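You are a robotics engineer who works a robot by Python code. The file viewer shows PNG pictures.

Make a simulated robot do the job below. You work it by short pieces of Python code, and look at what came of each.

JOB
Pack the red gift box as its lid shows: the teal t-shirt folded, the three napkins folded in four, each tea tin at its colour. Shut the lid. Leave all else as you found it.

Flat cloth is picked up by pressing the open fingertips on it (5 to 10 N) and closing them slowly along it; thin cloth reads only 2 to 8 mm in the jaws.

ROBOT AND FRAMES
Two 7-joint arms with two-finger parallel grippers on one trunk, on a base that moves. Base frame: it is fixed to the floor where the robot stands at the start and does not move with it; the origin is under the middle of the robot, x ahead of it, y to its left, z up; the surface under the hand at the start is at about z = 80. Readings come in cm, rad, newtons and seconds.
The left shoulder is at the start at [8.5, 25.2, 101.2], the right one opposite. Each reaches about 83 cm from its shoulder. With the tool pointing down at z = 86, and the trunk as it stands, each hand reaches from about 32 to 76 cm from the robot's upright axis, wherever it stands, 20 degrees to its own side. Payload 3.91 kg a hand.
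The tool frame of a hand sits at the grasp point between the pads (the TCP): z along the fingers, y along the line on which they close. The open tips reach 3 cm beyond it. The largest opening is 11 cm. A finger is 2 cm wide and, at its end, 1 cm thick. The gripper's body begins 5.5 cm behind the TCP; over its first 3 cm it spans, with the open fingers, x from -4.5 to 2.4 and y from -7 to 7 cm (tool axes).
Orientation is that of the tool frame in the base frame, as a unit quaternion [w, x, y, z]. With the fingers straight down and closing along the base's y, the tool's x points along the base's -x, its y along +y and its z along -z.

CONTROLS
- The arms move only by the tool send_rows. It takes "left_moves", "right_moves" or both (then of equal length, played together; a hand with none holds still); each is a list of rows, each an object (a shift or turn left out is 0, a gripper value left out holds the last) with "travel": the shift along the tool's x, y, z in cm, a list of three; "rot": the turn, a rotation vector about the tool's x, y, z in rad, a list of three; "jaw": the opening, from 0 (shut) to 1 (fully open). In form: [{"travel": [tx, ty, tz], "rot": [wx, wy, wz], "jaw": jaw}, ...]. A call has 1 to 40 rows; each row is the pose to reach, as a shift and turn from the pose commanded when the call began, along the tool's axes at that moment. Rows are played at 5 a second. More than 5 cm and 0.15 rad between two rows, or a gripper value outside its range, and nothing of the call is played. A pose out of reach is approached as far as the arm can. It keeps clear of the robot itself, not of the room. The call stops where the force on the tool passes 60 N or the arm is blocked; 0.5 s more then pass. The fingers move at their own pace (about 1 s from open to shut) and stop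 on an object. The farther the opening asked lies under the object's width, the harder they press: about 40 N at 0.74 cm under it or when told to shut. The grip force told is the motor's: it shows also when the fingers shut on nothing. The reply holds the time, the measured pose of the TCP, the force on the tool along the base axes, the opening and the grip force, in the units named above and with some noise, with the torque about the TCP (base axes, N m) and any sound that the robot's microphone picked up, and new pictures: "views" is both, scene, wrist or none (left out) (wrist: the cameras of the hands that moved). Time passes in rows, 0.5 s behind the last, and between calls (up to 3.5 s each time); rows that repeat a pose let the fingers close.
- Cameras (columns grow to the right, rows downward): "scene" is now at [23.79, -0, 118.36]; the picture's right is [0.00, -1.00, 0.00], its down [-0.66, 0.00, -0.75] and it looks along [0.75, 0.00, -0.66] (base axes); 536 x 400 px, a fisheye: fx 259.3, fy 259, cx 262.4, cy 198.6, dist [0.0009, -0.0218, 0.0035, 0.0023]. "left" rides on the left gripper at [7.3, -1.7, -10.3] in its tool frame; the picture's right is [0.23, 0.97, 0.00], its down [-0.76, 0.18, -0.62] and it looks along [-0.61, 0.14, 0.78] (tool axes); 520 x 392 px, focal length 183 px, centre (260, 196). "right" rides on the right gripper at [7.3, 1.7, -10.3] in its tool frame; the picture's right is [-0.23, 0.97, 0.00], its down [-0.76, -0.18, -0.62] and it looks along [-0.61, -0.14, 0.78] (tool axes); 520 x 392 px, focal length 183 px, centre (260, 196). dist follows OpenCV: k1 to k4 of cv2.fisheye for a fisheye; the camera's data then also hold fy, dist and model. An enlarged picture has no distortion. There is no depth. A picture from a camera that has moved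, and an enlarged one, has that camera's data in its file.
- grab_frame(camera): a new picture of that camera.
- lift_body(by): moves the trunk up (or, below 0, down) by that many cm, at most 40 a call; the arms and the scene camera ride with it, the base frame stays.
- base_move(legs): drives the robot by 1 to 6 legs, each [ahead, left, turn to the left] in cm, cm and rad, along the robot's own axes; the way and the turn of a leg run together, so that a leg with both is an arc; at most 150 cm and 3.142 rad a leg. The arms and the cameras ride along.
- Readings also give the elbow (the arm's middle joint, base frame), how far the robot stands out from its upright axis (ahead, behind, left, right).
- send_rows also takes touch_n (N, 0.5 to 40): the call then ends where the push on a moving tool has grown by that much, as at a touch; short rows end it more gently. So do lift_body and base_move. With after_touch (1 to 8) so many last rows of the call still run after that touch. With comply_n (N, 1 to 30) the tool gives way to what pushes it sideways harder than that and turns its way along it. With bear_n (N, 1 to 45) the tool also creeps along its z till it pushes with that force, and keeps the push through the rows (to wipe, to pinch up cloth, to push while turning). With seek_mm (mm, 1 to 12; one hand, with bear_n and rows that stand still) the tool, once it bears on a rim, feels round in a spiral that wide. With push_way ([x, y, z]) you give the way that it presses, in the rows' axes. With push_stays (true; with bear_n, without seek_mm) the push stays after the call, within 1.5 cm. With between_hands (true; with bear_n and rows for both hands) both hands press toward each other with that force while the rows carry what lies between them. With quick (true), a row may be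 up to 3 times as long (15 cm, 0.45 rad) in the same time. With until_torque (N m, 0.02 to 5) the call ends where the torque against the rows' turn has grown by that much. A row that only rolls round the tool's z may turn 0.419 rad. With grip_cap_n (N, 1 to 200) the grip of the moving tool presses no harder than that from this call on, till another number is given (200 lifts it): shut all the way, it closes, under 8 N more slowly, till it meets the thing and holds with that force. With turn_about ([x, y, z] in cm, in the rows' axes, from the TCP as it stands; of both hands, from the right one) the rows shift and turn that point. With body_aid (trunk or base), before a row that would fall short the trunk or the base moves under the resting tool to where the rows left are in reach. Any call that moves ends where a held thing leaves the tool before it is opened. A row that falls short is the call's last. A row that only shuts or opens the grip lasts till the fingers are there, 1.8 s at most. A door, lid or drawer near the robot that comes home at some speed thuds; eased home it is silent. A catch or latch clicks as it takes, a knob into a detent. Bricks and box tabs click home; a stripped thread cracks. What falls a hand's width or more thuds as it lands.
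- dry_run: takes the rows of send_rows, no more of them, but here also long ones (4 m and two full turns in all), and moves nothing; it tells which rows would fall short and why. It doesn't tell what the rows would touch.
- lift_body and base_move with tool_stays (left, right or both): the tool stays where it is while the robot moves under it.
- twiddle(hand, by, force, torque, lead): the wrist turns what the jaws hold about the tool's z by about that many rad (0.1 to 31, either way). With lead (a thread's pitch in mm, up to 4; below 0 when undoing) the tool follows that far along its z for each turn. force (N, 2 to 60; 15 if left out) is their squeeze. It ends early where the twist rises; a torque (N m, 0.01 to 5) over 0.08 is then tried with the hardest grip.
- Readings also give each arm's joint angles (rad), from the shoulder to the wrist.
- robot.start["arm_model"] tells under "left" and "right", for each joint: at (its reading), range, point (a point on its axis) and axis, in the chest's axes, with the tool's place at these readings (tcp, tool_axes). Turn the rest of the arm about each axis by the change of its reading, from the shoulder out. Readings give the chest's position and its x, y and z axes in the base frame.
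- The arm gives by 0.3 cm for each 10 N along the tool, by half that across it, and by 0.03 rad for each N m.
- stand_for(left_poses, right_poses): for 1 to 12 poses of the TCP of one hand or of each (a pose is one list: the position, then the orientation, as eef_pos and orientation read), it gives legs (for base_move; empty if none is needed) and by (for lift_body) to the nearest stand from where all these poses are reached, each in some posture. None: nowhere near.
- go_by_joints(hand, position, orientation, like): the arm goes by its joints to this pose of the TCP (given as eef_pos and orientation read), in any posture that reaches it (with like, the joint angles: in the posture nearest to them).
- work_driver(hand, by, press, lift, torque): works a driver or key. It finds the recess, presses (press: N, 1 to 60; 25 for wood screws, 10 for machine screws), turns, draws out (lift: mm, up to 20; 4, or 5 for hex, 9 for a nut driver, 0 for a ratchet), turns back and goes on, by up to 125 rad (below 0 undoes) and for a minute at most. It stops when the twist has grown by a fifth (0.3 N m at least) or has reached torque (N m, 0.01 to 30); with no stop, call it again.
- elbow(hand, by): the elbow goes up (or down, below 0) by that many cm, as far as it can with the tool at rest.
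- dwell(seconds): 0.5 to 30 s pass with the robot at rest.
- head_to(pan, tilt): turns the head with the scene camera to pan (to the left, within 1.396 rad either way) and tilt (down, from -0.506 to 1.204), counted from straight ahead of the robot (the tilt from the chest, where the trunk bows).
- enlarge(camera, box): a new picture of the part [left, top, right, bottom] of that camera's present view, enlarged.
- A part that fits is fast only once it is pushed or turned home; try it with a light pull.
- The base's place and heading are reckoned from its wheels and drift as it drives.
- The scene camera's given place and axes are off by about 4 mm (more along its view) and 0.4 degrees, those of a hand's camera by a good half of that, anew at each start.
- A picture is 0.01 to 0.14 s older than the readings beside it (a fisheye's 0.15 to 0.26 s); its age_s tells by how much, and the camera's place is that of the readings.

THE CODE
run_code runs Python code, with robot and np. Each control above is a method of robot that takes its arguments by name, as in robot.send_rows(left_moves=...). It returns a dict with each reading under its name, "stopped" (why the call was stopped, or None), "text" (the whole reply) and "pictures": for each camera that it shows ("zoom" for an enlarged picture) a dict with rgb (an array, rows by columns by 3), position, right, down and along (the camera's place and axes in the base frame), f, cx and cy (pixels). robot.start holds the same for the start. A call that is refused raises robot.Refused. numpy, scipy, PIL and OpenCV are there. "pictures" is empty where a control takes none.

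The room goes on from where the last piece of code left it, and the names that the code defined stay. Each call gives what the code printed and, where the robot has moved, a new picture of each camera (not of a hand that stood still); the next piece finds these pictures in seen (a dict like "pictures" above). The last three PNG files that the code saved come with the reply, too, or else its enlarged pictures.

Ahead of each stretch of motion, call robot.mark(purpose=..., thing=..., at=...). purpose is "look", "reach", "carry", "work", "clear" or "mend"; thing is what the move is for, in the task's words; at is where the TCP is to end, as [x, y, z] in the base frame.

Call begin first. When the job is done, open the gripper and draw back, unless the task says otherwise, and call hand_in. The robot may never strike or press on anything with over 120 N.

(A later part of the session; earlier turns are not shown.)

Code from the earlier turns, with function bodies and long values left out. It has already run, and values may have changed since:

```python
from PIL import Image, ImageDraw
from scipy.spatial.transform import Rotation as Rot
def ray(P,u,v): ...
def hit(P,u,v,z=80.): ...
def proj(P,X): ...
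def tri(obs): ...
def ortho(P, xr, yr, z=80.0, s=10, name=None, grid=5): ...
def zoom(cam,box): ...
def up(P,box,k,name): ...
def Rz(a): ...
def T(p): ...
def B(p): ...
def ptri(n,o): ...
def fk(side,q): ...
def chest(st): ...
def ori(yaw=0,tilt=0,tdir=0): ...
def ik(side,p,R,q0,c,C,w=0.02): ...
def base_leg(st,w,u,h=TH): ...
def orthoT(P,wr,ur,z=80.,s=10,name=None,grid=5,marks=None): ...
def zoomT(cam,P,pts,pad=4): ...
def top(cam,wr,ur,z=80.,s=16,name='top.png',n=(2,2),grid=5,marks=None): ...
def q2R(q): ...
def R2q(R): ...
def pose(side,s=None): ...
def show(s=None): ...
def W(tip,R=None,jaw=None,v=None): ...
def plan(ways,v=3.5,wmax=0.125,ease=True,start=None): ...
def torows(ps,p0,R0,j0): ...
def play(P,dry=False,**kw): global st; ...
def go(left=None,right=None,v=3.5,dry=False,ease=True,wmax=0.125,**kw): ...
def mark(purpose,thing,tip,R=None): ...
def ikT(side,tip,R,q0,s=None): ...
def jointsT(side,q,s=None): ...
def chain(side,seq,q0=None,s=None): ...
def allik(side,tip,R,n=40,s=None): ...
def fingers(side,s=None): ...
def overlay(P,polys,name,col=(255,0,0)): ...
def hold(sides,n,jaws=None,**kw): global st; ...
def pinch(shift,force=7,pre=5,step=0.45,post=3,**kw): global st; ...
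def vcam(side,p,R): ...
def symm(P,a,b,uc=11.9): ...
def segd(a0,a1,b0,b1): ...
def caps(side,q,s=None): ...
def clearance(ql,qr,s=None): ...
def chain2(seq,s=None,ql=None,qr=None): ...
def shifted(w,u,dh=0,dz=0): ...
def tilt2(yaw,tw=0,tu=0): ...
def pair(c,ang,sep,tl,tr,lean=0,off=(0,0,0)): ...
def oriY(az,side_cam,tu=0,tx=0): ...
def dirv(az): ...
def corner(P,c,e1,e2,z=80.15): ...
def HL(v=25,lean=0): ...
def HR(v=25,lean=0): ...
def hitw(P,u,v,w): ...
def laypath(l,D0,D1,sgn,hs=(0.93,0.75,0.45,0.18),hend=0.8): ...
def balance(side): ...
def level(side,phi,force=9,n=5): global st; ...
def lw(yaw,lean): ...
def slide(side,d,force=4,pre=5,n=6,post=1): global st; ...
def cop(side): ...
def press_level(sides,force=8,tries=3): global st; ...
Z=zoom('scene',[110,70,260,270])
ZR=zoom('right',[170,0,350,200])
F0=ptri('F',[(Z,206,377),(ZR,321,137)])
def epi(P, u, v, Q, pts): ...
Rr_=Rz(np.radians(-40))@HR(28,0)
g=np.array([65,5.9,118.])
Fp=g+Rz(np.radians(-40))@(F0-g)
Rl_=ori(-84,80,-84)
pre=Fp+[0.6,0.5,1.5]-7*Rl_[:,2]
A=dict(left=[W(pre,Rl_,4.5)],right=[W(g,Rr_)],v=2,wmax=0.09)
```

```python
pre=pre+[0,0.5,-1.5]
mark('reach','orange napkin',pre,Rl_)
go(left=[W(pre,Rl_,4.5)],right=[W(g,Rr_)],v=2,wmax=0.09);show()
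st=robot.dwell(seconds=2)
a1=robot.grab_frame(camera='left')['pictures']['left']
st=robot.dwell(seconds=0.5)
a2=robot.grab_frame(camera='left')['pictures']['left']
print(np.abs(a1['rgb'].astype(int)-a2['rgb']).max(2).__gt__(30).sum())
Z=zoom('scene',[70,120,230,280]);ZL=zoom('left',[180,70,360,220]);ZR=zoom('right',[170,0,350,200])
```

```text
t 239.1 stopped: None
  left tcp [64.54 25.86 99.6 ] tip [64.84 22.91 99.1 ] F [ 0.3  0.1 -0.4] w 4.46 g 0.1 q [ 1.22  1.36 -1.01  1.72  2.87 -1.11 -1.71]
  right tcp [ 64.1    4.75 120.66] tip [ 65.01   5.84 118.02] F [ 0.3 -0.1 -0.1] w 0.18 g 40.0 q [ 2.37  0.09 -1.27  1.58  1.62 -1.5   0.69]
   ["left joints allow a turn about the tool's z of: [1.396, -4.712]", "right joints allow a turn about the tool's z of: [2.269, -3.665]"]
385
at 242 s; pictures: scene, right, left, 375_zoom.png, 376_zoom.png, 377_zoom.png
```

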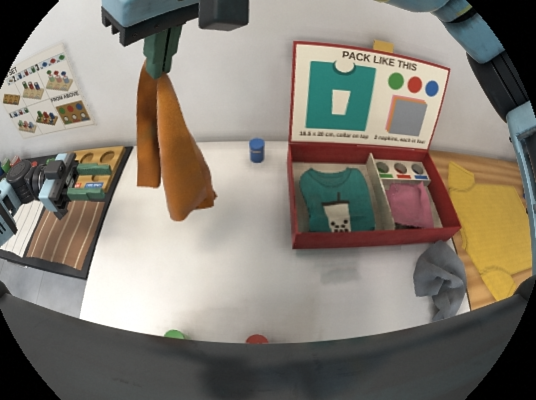

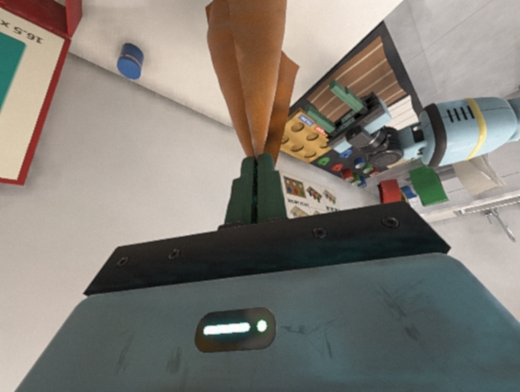

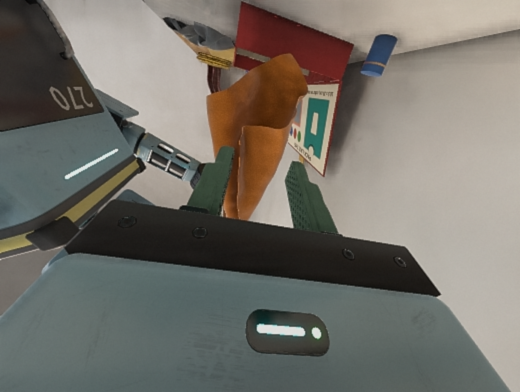

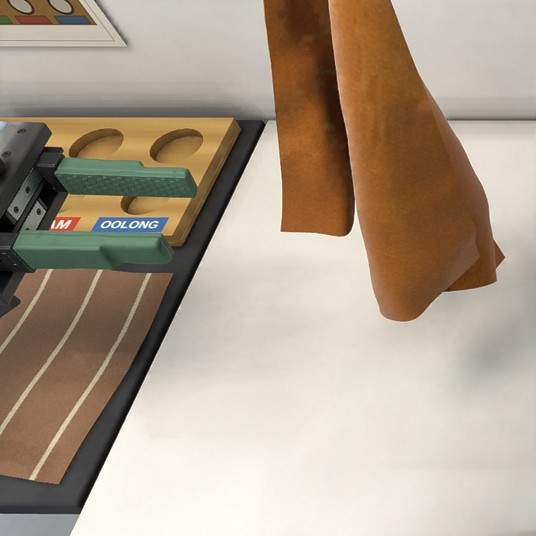

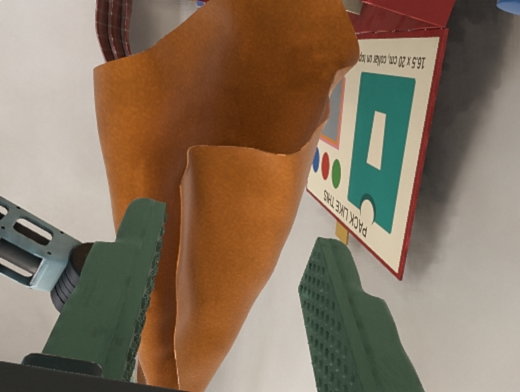

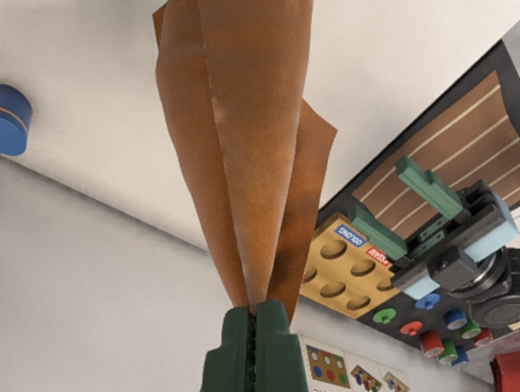

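```python
Fa=ptri('F 3 views',[(Z,281,231),(ZR,337,129),(ZL,181,183)])
ptri('F scene+left',[(Z,281,231),(ZL,181,183)]);ptri('F right+left',[(ZR,337,129),(ZL,181,183)]);ptri('F scene+right',[(Z,281,231),(ZR,337,129)])
ptri('bend',[(Z,348,235),(ZR,303,98),(ZL,190,147)])
overlay(Z,fingers('left'),'a.png');overlay(ZR,fingers('left'),'b.png')
Z3=zoom('left',[225,105,275,165]);Image.fromarray(Z3['rgb']).save('c.png')
```

```text
F 3 views [63.3 15.3 98.8] [[11.0, -0.5], [7.2, 6.4], [-1.7, -3.8]]
F scene+left [63.3 16.  98.8] [[-0.2, -0.3], [-0.2, -0.5]]
F right+left [63.4 14.3 99.1] [[-0.9, 2.0], [-2.4, -1.6]]
F scene+right [63.6 15.6 98.2] [[10.8, 2.8], [5.9, 6.6]]
bend [63.7 11.7 97.9] [[4.8, -0.2], [2.8, 4.7], [-2.3, -2.4]]
at 242 s; pictures: a.png, b.png, c.png
```

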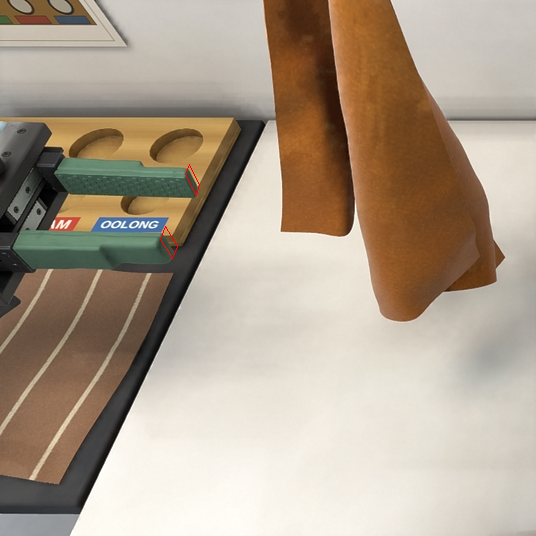

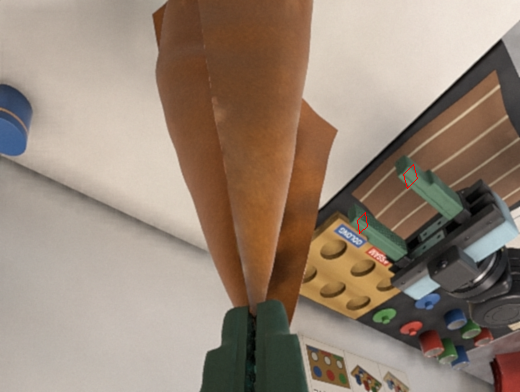

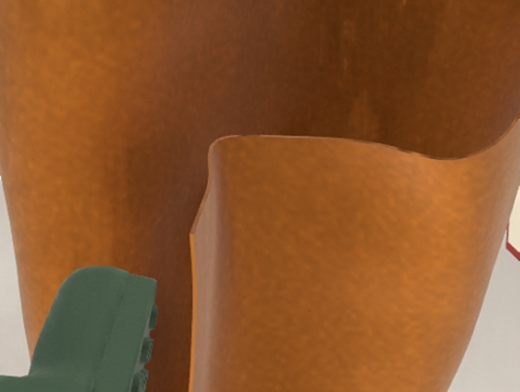

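```python
mark('reach','orange napkin',[63.45,13.9,99.75],Rl_)
go(left=[W([63.5,19,100.2],Rl_,3.6),W([63.45,13.9,99.75],Rl_,3.0)],v=2);
mark('work','orange napkin',[63.45,13.9,99.75],Rl_)
hold(['left'],0,jaws=[0.]);show()
Z=zoom('scene',[90,130,190,230]);ZL=zoom('left',[200,100,330,200])
```

```text
t 244.1 stopped: None
  left tcp [ 63.07  16.82 100.3 ] tip [63.37 13.88 99.77] F [ 0.2  0.3 -0.2] w 0.18 g 39.9 q [ 1.23  1.3  -1.    1.96  2.74 -0.84 -1.56]
  right tcp [ 64.1    4.75 120.67] tip [ 65.01   5.84 118.03] F [ 0.4 -0.2 -0.2] w 0.18 g 39.8 q [ 2.37  0.09 -1.27  1.58  1.62 -1.5   0.69]
   ["left joints allow a turn about the tool's z of: [2.094, -4.538]"]
at 244 s; pictures: scene, left, 382_zoom.png, 383_zoom.png
```

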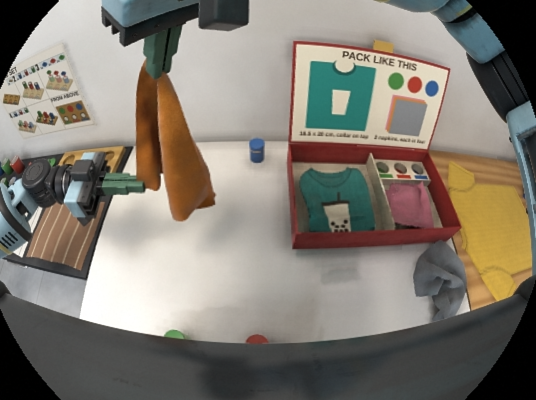

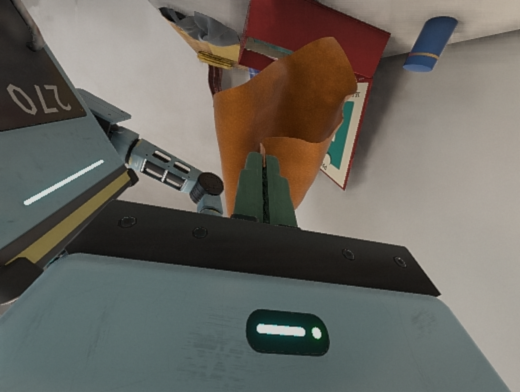

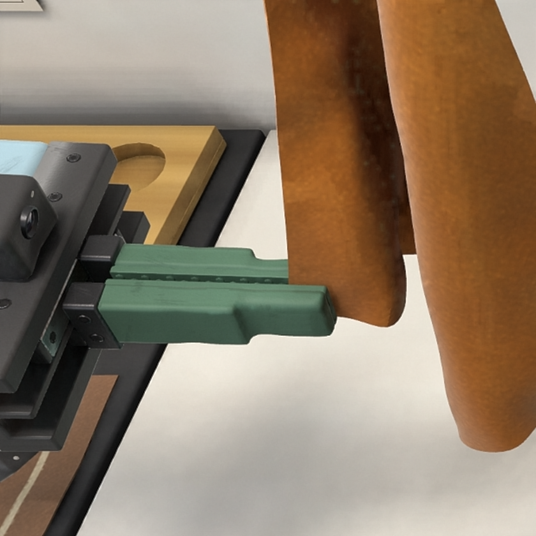

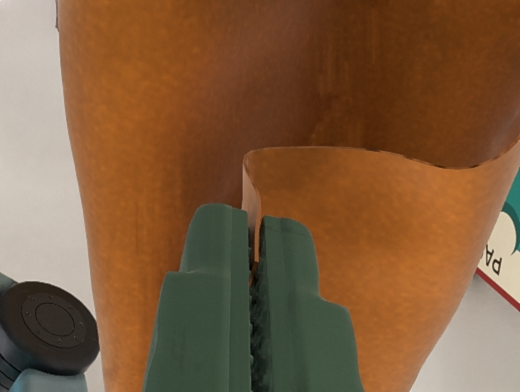

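```python
mark('work','orange napkin',[56,19.5,108],HL(12))
A=dict(left=[W([62.5,16.8,101.8],ori(-86,60,-86)),W([60,19.3,105.3],ori(-88,35,-88)),W([56,19.6,108],HL(12))],
       right=[W([63.5,3.5,116.3],Rz(-0.45)@HR(28)),W([60.5,0,112],Rz(-0.2)@HR(28)),W([56,-2.0,107.8],HR(26))],v=2.5,wmax=0.11)
go(**A,dry=True);go(**A);show()
Z=zoom('scene',[70,150,280,300]);ZL=zoom('left',[190,20,350,210]);ZR=zoom('right',[180,20,340,210])
```

```text
every row is in reach
t 247.2 stopped: None
  left tcp [ 56.06  20.25 110.89] tip [ 56.05  19.62 107.96] F [0.1 0.3 0. ] w 0.18 g 39.7 q [ 1.97  1.11 -0.99  2.2   1.98 -1.81 -0.38]
  right tcp [ 55.94  -3.28 110.53] tip [ 55.94  -1.97 107.83] F [ 0.4 -0.1  0.2] w 0.18 g 39.8 q [ 2.08  0.38 -1.21  2.05  1.74 -1.43  0.13]
   ["left joints allow a turn about the tool's z of: [2.618, -3.491]", "right joints allow a turn about the tool's z of: [3.316, -3.142]"]
at 247 s; pictures: scene, right, left, 387_zoom.png, 388_zoom.png, 389_zoom.png
```

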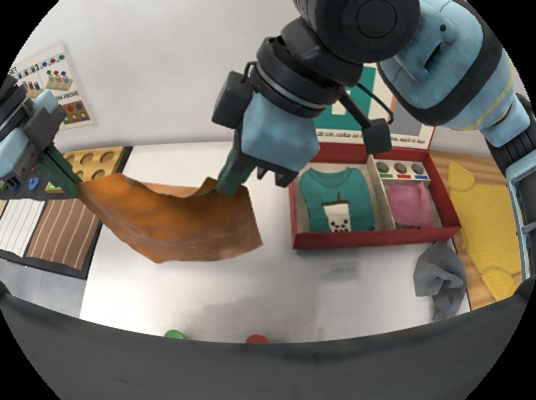

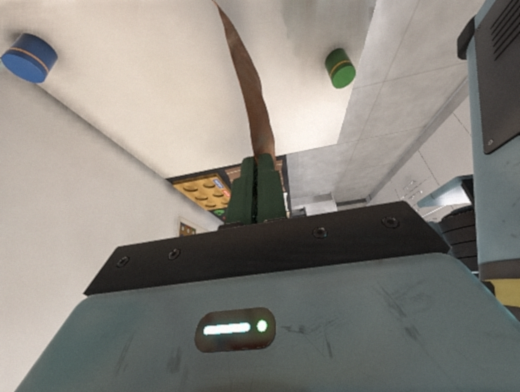

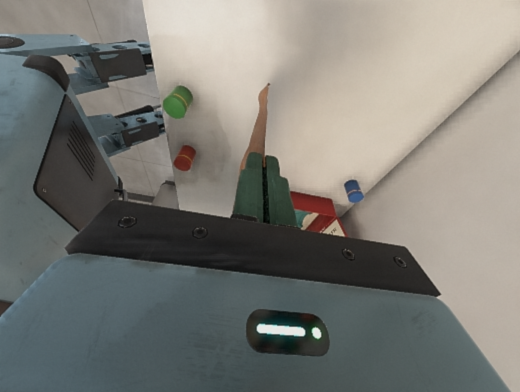

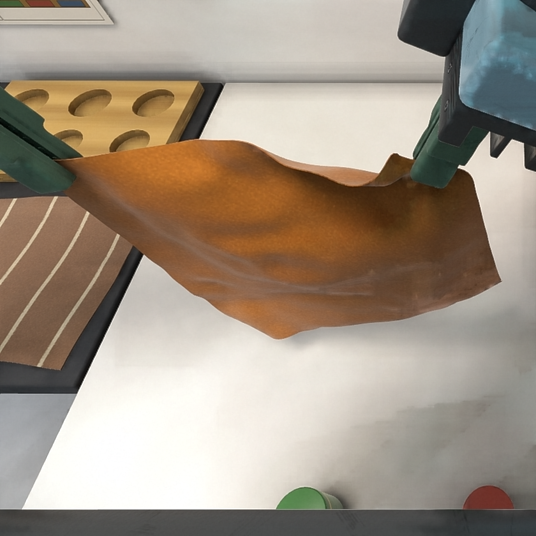

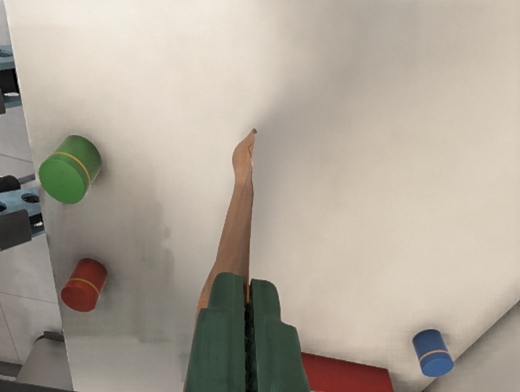

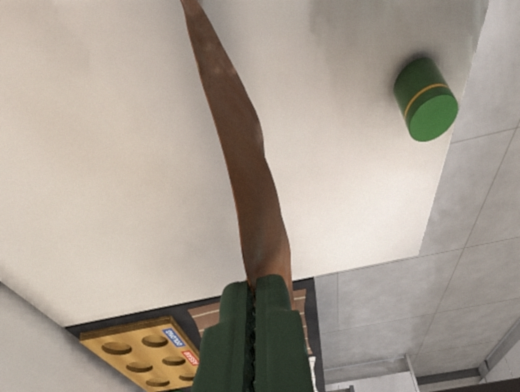

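```python
ptri('bottom L',[(Z,279,338),(ZL,255,129)])
Rp=seen['right']
ptri('bottom R',[(Z,500,281),(Rp,212,0)])
for w in (56,58,60): print(w,hitw(Z,279,338,w).round(1),hitw(Z,500,281,w).round(1),hitw(Z,470,173,w).round(1),hitw(Z,395,154,w).round(1))
Z2=zoom('scene',[185,160,270,255]);Z3=zoom('scene',[60,160,180,275])
```

```text
bottom L [56.2 17.  80.5] [[2.6, -4.6], [-4.4, -3.9]]
bottom R [58.8 -6.  86.9] [[2.1, 1.9], [-0.5, 3.2]]
56 [56.  17.4 79.7] [56.  -5.7 93. ] [ 56.   -3.9 107.6] [ 56.    0.2 109.4]
58 [58.  19.9 74.2] [58.  -5.7 88.9] [ 58.   -3.8 105.1] [ 58.    0.9 107. ]
60 [60.  22.4 68.6] [60.  -5.8 84.8] [ 60.   -3.6 102.5] [ 60.    1.5 104.7]
at 248 s; pictures: 391_zoom.png, 392_zoom.png
```

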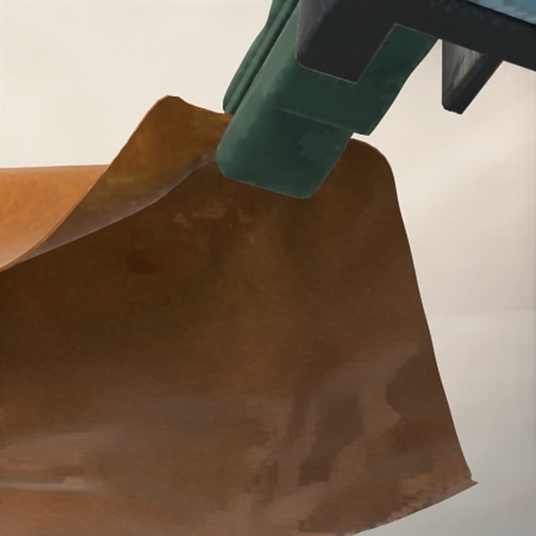

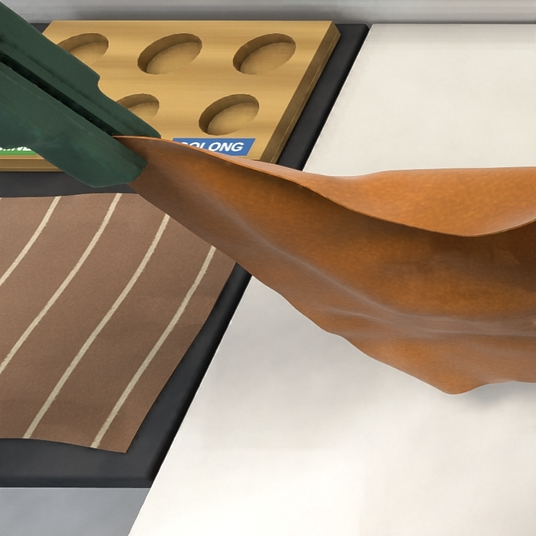

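```python
mark('work','orange napkin',[50.5,20.2,109],HL(12,-3))
A=dict(left=[W([50.7,20.2,109.3],HL(12,-3))],right=[W([50.5,-2.4,106.3],HR(26,-3))],v=1.8)
go(**A,dry=True);go(**A);show()
Z=zoom('scene',[70,190,280,320]);ZL=zoom('left',[190,20,350,210]);ZR=zoom('right',[180,0,340,210])
```

```text
every row is in reach
t 249.9 stopped: None
  left tcp [ 50.84  20.79 112.26] tip [ 50.69  20.17 109.33] F [ 0.2 -0.  -0.4] w 0.18 g 40.0 q [ 2.    1.19 -0.94  2.32  2.13 -1.83 -0.3 ]
  right tcp [ 50.66  -3.69 108.99] tip [ 50.53  -2.37 106.3 ] F [0.6 0.2 0. ] w 0.18 g 39.7 q [ 2.06  0.39 -1.22  2.21  1.74 -1.39  0.29]
   ["left joints allow a turn about the tool's z of: [2.793, -3.316]", "right joints allow a turn about the tool's z of: [2.793, -3.316]"]
at 250 s; pictures: scene, right, left, 395_zoom.png, 396_zoom.png, 397_zoom.png
```

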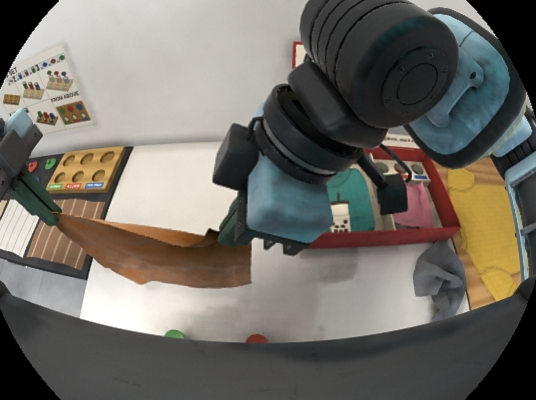

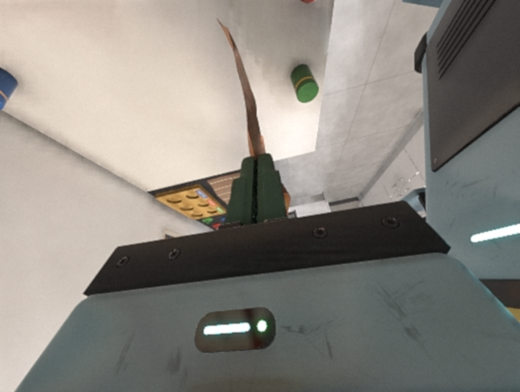

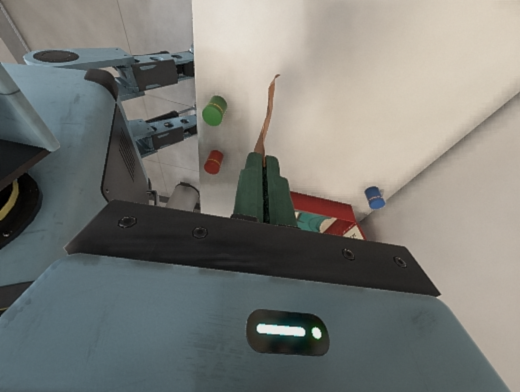

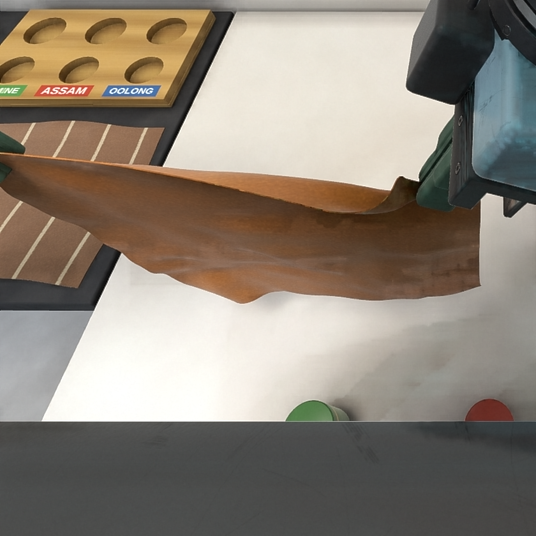

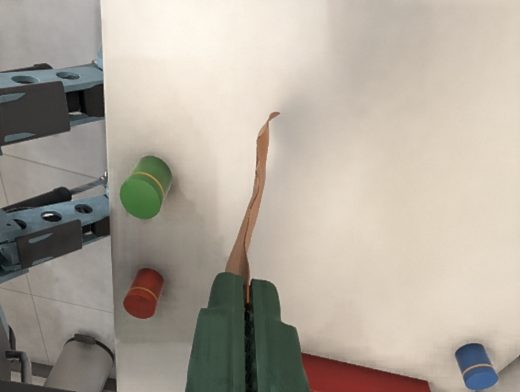

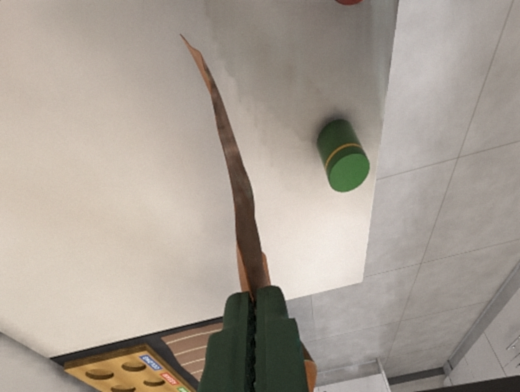

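```python
ptri('bottom L',[(Z,243,303),(ZL,262,128)]);ptri('bottom L tip',[(Z,272,292),(ZL,279,114)]);ptri('bottom R',[(Z,480,286),(ZR,181,34)])
Z2=zoom('scene',[120,262,165,298]);Z3=zoom('left',[255,62,295,102])
```

```text
bottom L [50.3 18.5 84.2] [[1.6, -3.0], [-2.6, -2.0]]
bottom L tip [52.1 18.3 79.4] [[-1.0, 2.3], [2.1, 1.6]]
bottom R [52.5 -3.6 81.2] [[-0.5, -0.8], [0.6, -1.4]]
at 251 s; pictures: 399_zoom.png, 400_zoom.png
```

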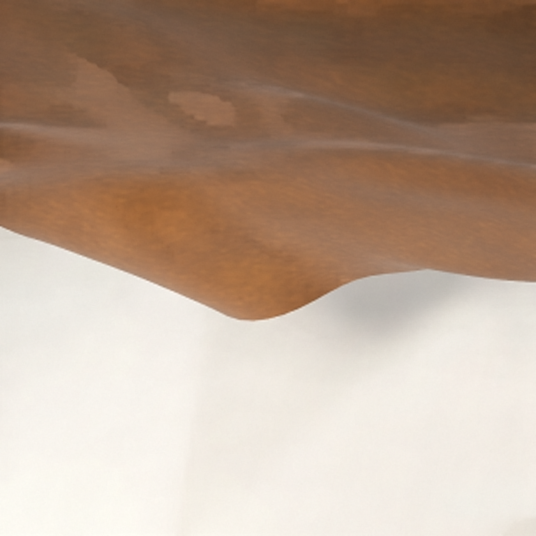

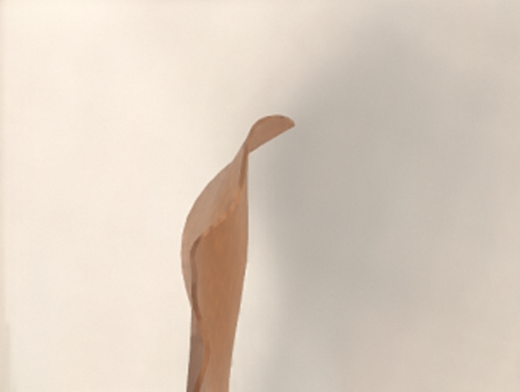

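```python
uL,uR=20.2,-2.4
pa=[(62,108,5),(73,107,12),(76,103.6,15),(72.3,101,16),(66.5,97.5,16),(61,94,12),(55.5,91,6)]
mark('work','orange napkin',[55.7,uL,93],HL(12,6))
A=dict(left=[W([w+0.2,uL,z+2.0],HL(12,l)) for w,z,l in pa],right=[W([w,uR,z],HR(24,l)) for w,z,l in pa],v=2.5)
go(**A,dry=True);go(**A);show()
PS=top('scene',(46,80),(-12,28),z=80.1,s=22,n=(1,1),grid=2)
PL=top('left',(48,78),(8,28),z=80.1,s=22,name='tl.png',n=(1,1),grid=2)
PR=top('right',(48,78),(-10,10),z=80.1,s=22,name='tr.png',n=(1,1),grid=2)
```

```text
every row is in reach
t 256.0 stopped: None
  left tcp [55.4  20.84 95.94] tip [55.71 20.22 93.02] F [0.3 0.4 0. ] w 0.18 g 40.4 q [ 1.61  1.29 -1.14  2.41  1.52 -1.45 -0.47]
  right tcp [55.21 -3.65 93.74] tip [55.5  -2.43 91.01] F [ 0.7 -0.1  0. ] w 0.18 g 39.9 q [ 1.8   0.43 -1.49  2.2   1.23 -1.28  0.18]
   ["left joints allow a turn about the tool's z of: [2.443, -3.491]", "right joints allow a turn about the tool's z of: [3.142, -3.316]"]
at 256 s; pictures: scene, right, left, top.png, tl.png, tr.png
```

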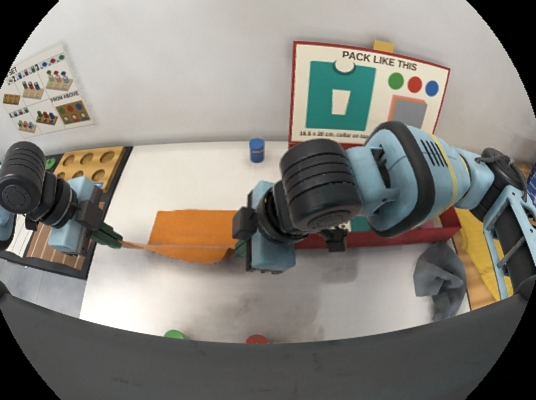

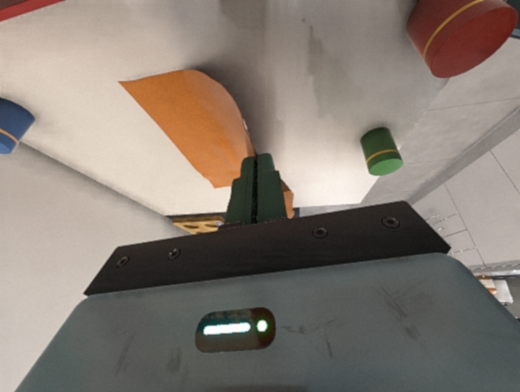

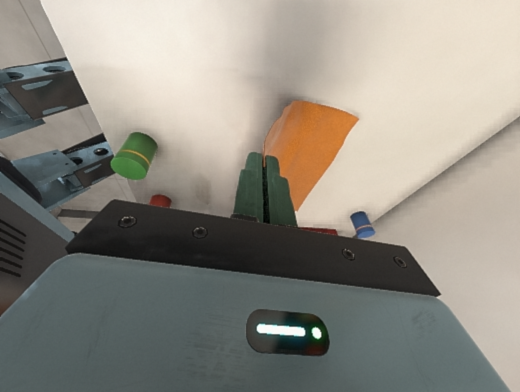

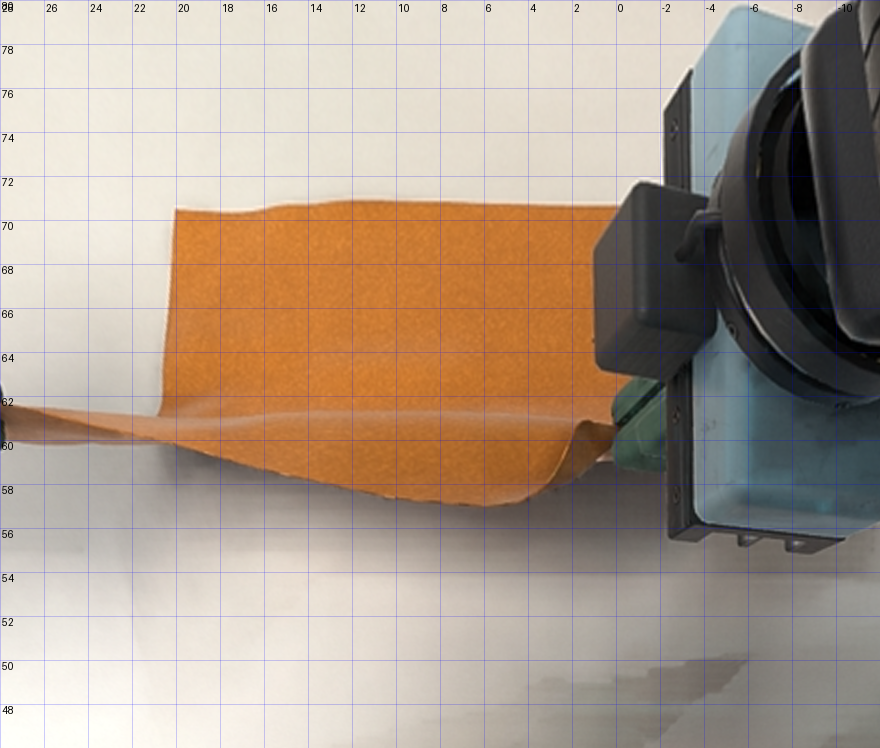

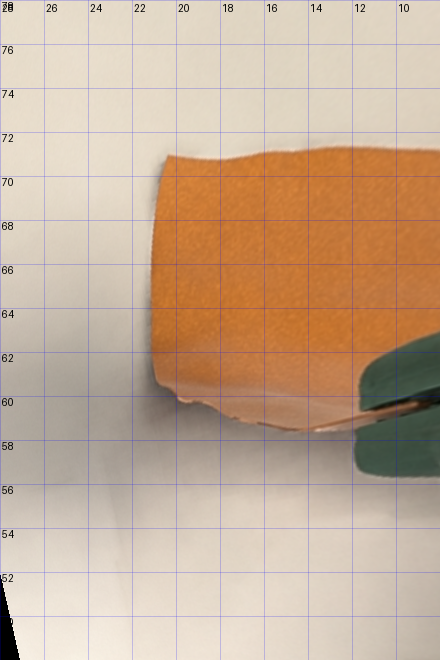

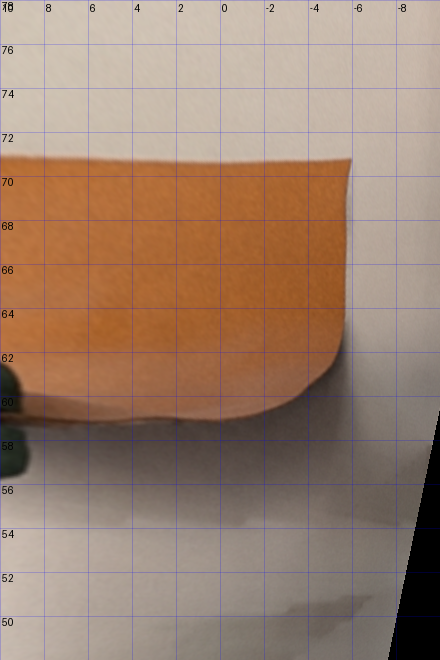

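```python
pr_=[(57.3,89.6,-2.6,0),(62,87.6,-2.9,-10),(66,84.4,-3.1,-18),(68.3,81.2,-3.1,-22)]
pl_=[(57.5,90.8,20.2,0),(62.4,88.5,20.15,-10),(66.7,84.9,20.1,-18),(69.2,81.2,20.1,-22)]
mark('work','orange napkin',[69.2,20.1,81.2],HL(8,-22))
A=dict(left=[W([w,u,z],HL(10,l)) for w,z,u,l in pl_],right=[W([w,u,z],HR(22,l)) for w,z,u,l in pr_],v=1.7)
go(**A,dry=True);go(**A);show()
PS=top('scene',(52,78),(-12,28),z=80.3,s=22,n=(1,1),grid=2)
ZL=zoom('left',[140,70,340,210]);ZR=zoom('right',[190,70,390,210])
```

```text
every row is in reach
t 259.0 stopped: None
  left tcp [70.25 20.61 83.88] tip [69.14 20.09 81.14] F [-0.1  0.4  0. ] w 0.18 g 40.1 q [ 1.6   0.71 -1.29  1.35  1.63 -1.71 -0.92]
  right tcp [69.3  -4.28 83.67] tip [68.26 -3.16 81.09] F [ 0.4 -0.2 -0.2] w 0.18 g 39.9 q [ 1.66  0.21 -1.44  1.2   1.76 -1.39 -0.59]
   ["left joints allow a turn about the tool's z of: [1.92, -3.84]", "right joints allow a turn about the tool's z of: [3.665, -2.269]"]
at 259 s; pictures: scene, right, left, top.png
```

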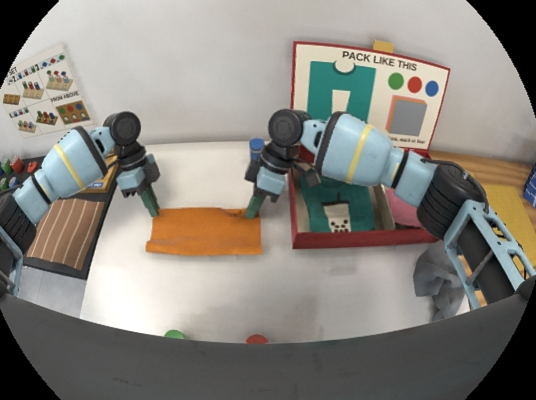

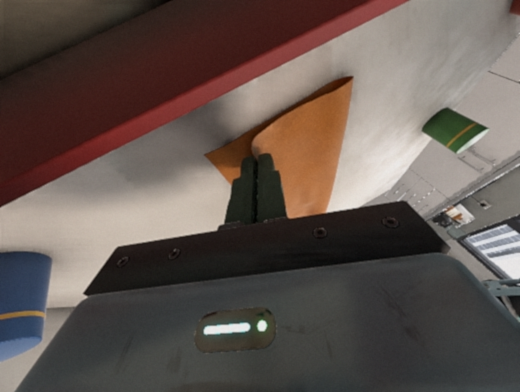

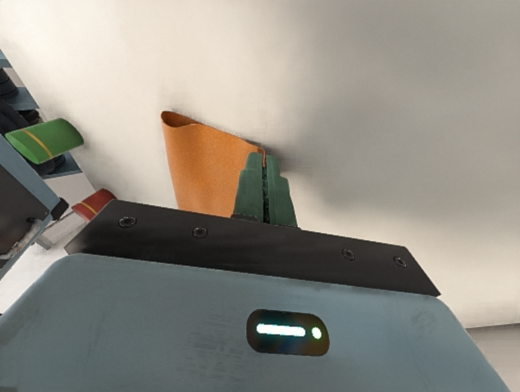

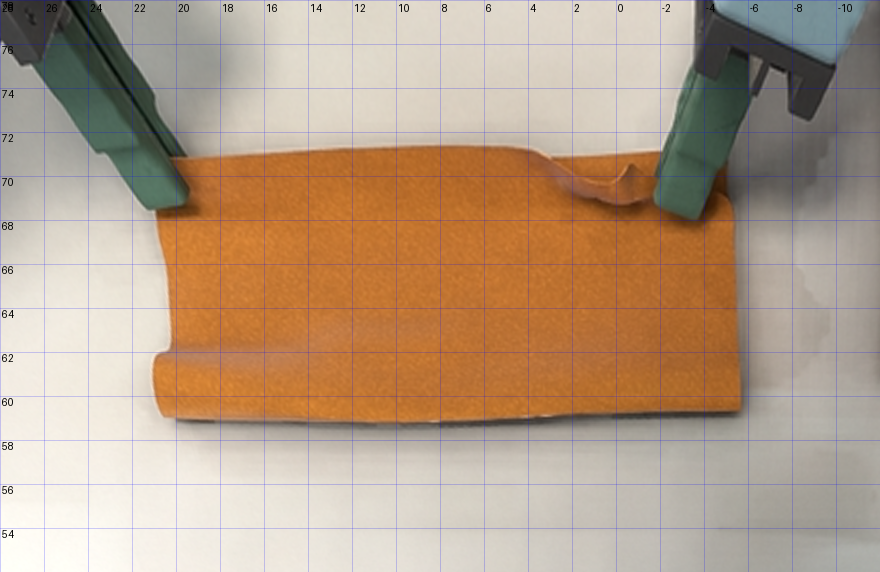

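```python
RF=ori(-180);RN=ori(0,22,0)
mark('clear','orange napkin',[69.8,8.2,85],RF)
A=dict(left=[W([69.9,20.1,81.1],None,2.2,v=0.35),W([71.3,20.2,82.5],HL(8,-18),3.4,v=1.2),W([72,19,87.5],Rz(-0.3)@HL(4,-8),v=2.5),W([71.5,13,88],ori(-150)),W([69.8,8.2,85],RF)],
       right=[W([69.2,-3.3,81.0],None,2.2,v=0.35),W([70.7,-3.8,82.3],HR(19,-18),3.4,v=1.2),W([68,-3.5,87.5],Rz(-0.3)@HR(10,-6),v=2.5),W([62,2,88],Rot.from_rotvec([0,-0.25,0]).as_matrix()@ori(30)),W([60.5,7,85],RN)],v=3.5,wmax=0.14)
chain2([((a['tip'],a['R']),(b['tip'],b['R'])) for a,b in zip(A['left'][1:],A['right'][1:])])
go(**A,dry=True);go(**A);show()
PL=top('left',(60,76),(-8,24),z=80.3,s=26,name='tl.png',n=(1,2),grid=2)
PR=top('right',(55,75),(-9,23),z=80.3,s=26,name='tr.png',n=(1,2),grid=2)
```

```text
[71. 20. 82.] [71. -4. 82.] err 0.0 0.0 (np.float64(20.2), 'body', 'body') [ 1.6  0.7 -1.3  1.3  1.6 -1.7 -0.9] [ 1.7  0.2 -1.5  1.1  1.7 -1.4 -0.6]
[72. 19. 88.] [68. -4. 88.] err 0.0 0.0 (np.float64(16.3), 'body', 'body') [ 1.7  0.7 -1.3  1.5  1.5 -1.7 -1.1] [ 1.8  0.3 -1.5  1.6  1.5 -1.4  0. ]
[72. 13. 88.] [62.  2. 88.] err 0.0 0.0 (np.float64(7.0), 'body', 'body') [ 1.8  0.7 -1.4  1.7  1.4 -1.6 -1.6] [ 1.8  0.  -1.5  1.7  1.1 -1.7  1.2]
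[70.  8. 85.] [60.  7. 85.] err 0.0 0.0 (np.float64(4.5), 'body', 'body') [ 1.7  0.6 -1.4  1.7  1.3 -1.6 -2. ] [ 1.6 -0.1 -1.5  1.7  0.8 -1.8  1.7]
every row is in reach
t 263.3 stopped: None
  left tcp [69.85  8.09 88.01] tip [69.85  8.1  85.01] F [0.1 0.4 0.1] w 3.46 g 0.1 q [ 1.74  0.56 -1.43  1.71  1.34 -1.6  -2.  ]
  right tcp [59.39  7.   87.79] tip [60.52  7.   85.01] F [ 0.4 -0.4  0. ] w 3.38 g 0.0 q [ 1.83 -0.14 -1.69  1.67  1.   -1.6   1.83]
   ["left joints allow a turn about the tool's z of: [0.873, -5.061]", "right joints allow a turn about the tool's z of: [1.745, -3.142]"]
at 263 s; pictures: scene, right, left, tl.png, tr.png
```

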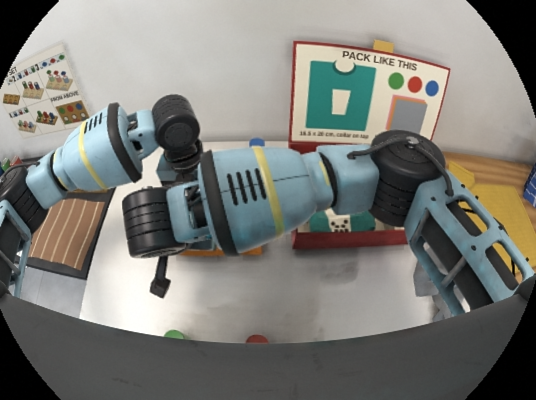

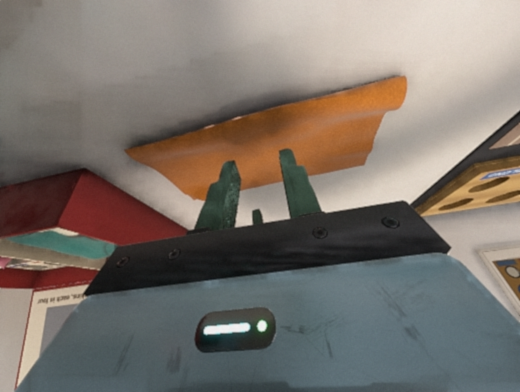

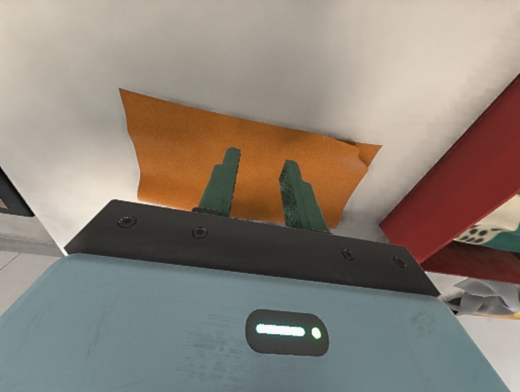

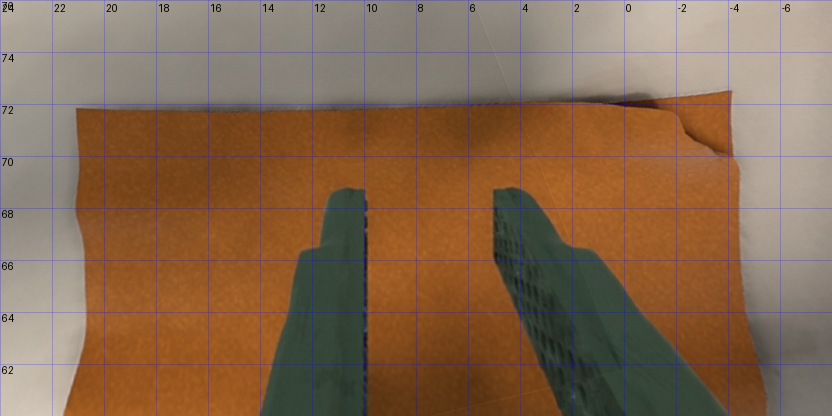

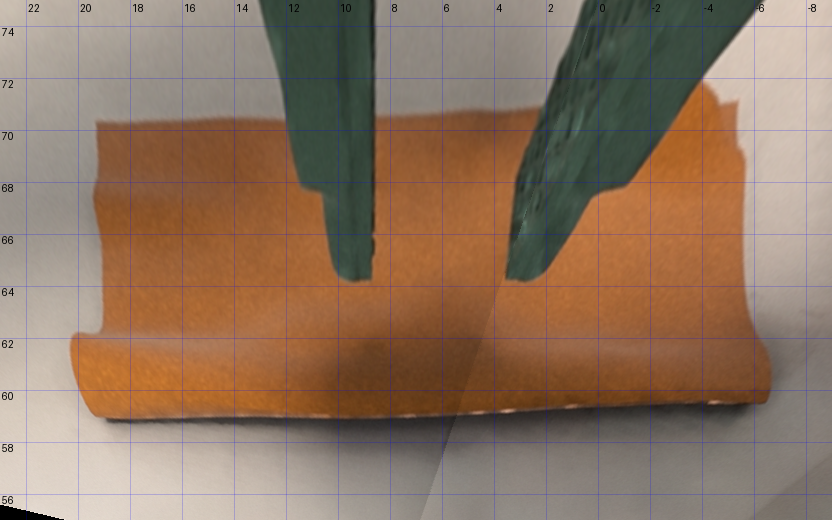

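```python
ZL=zoom('left',[320,125,395,180]);ZR=zoom('right',[165,165,225,210])
```

```text
at 263 s; pictures: 426_zoom.png, 427_zoom.png
```

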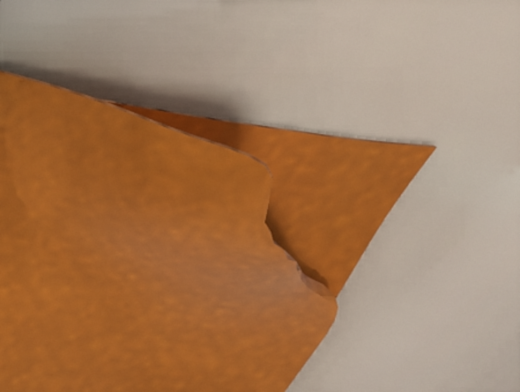

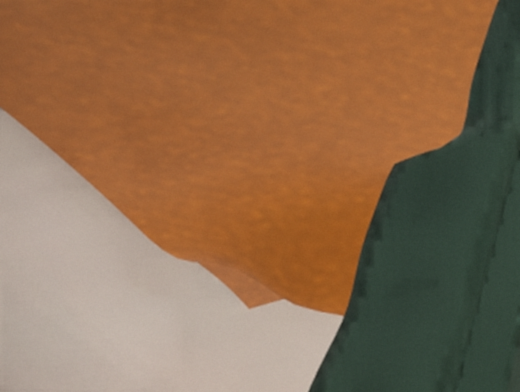

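```python
mark('reach','orange napkin',[70.2,8.4,80],RF)
go(left=[W([70.2,8.4,80.7],RF)],right=[W([60.6,6.75,80.8],RN)],v=2.2)
mark('work','orange napkin',[70.2,8.4,80],RF)
press_level(['left','right'])
pinch({'left':[0,0,0],'right':[0,0,0]},force=8,pre=1,step=0.6,post=1);show()
ZL=zoom('left',[110,70,400,220]);ZR=zoom('right',[110,60,420,220])
```

```text
left load 8.0 N at y -1.10 of 2.2 z [-0.001  0.004 -1.   ]
  right load 9.2 N at y -1.31 of 2.2 z [ 0.373  0.    -0.928]
  left load 8.6 N at y -1.30 of 2.2 z [-0.     0.002 -1.   ]
  right load 5.8 N at y -0.66 of 2.2 z [ 0.375 -0.003 -0.927]
  left load 10.2 N at y -1.30 of 2.2 z [ 0.002  0.002 -1.   ]
  right load 7.5 N at y -0.83 of 2.2 z [ 0.375 -0.003 -0.927]
t 272.4 stopped: None
  left tcp [70.24  8.45 83.01] tip [70.23  8.48 80.01] F [-0.3  0.8  6.9] w 0.18 g 32.5 q [ 1.68  0.55 -1.49  1.64  1.27 -1.51 -2.04]
  right tcp [59.78  6.8  82.95] tip [60.9   6.8  80.17] F [-0.9 -0.3 11.5] w 0.22 g 31.6 q [ 1.74 -0.14 -1.75  1.61  0.92 -1.53  1.82]
   ["left joints allow a turn about the tool's z of: [0.873, -5.236]", "right joints allow a turn about the tool's z of: [1.745, -2.618]"]
at 272 s; pictures: scene, right, left, 434_zoom.png, 435_zoom.png
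```

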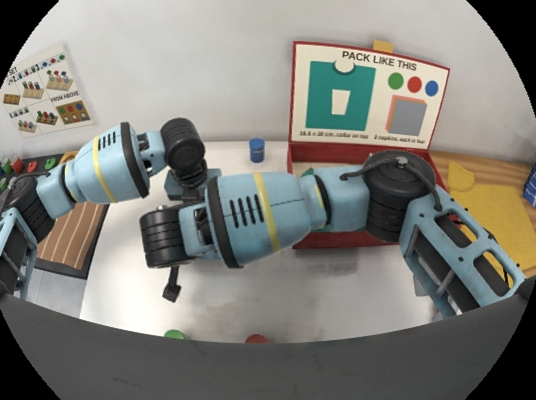

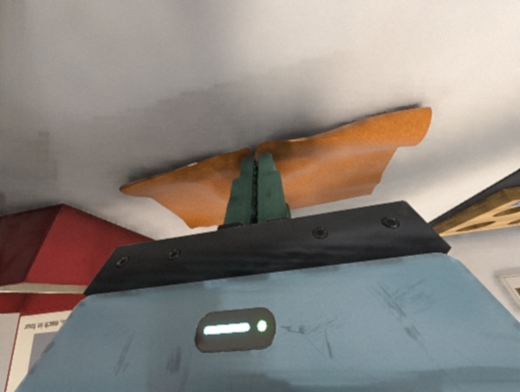

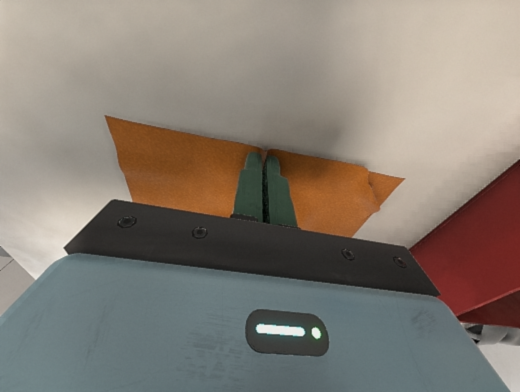

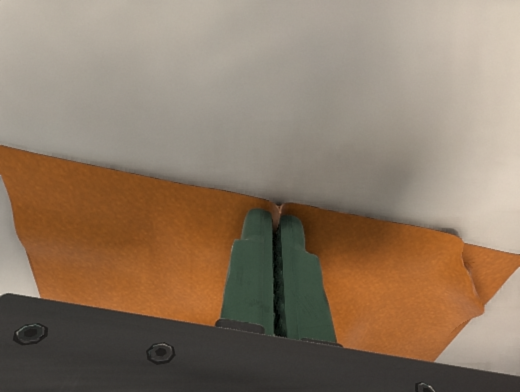

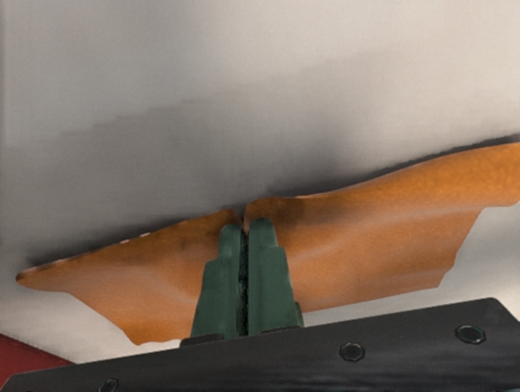

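```python
seq=[pair([65.57,7.64,84.5],0,9.35,0,22,0,(0,1.66,0)),pair([65.5,7,93],5,9.35,0,22,0,(0,1.6,0)),pair([65,3,99],45,9.4,6,17,0,(0.3,1.0,0)),pair([64.5,-5.6,100],90,9.55,11,11,0,(0.6,0,0))]
A=dict(left=[s[0] for s in seq],right=[s[1] for s in seq],v=2.4,wmax=0.1)
chain2([((a['tip'],a['R']),(b['tip'],b['R'])) for a,b in seq])
mark('carry','orange napkin',seq[-1][0]['tip'],seq[-1][0]['R'])
go(**A,dry=True);go(**A);show()
Z=zoom('scene',[215,150,315,260]);ZL=zoom('left',[200,60,340,200]);ZR=zoom('right',[190,60,330,200])
```

```text
[70.  8. 84.] [61.  7. 84.] err 0.0 0.0 (np.float64(4.5), 'body', 'body') [ 1.7  0.6 -1.4  1.7  1.3 -1.6 -2. ] [ 1.8 -0.1 -1.7  1.7  1.  -1.6  1.8]
[70.  8. 93.] [61.  6. 93.] err 0.0 0.0 (np.float64(4.7), 'body', 'body') [ 1.9  0.6 -1.4  1.7  1.5 -1.7 -1.9] [ 1.9 -0.1 -1.5  1.8  1.1 -1.7  1.7]
[68.  7. 99.] [62. -1. 99.] err 0.0 0.0 (np.float64(5.7), 'body', 'body') [ 1.9  0.6 -1.3  1.7  1.6 -1.8 -1.2] [ 2.   0.2 -1.4  1.9  1.4 -1.6  0.9]
[ 65.  -1. 100.] [ 64. -10. 100.] err 0.0 0.0 (np.float64(4.8), 'body', 'body') [ 1.9  0.5 -1.3  1.9  1.6 -1.7 -0.2] [ 1.9  0.5 -1.2  1.9  1.6 -1.7 -0.2]
every row is in reach
t 277.4 stopped: None
  left tcp [ 64.74  -0.27 102.58] tip [64.74 -0.84 99.64] F [ 0.1  0.3 -0.4] w 0.18 g 31.9 q [ 1.92  0.47 -1.26  1.87  1.6  -1.66 -0.18]
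  right tcp [ 64.35 -11.07 102.51] tip [ 64.33 -10.49  99.57] F [ 0.4 -0.3 -0.3] w 0.22 g 32.1 q [ 1.96  0.47 -1.31  1.87  1.63 -1.62 -0.17]
   ["left joints allow a turn about the tool's z of: [2.793, -3.142]", "right joints allow a turn about the tool's z of: [3.142, -2.793]"]
at 278 s; pictures: scene, right, left, 439_zoom.png, 440_zoom.png, 441_zoom.png
```

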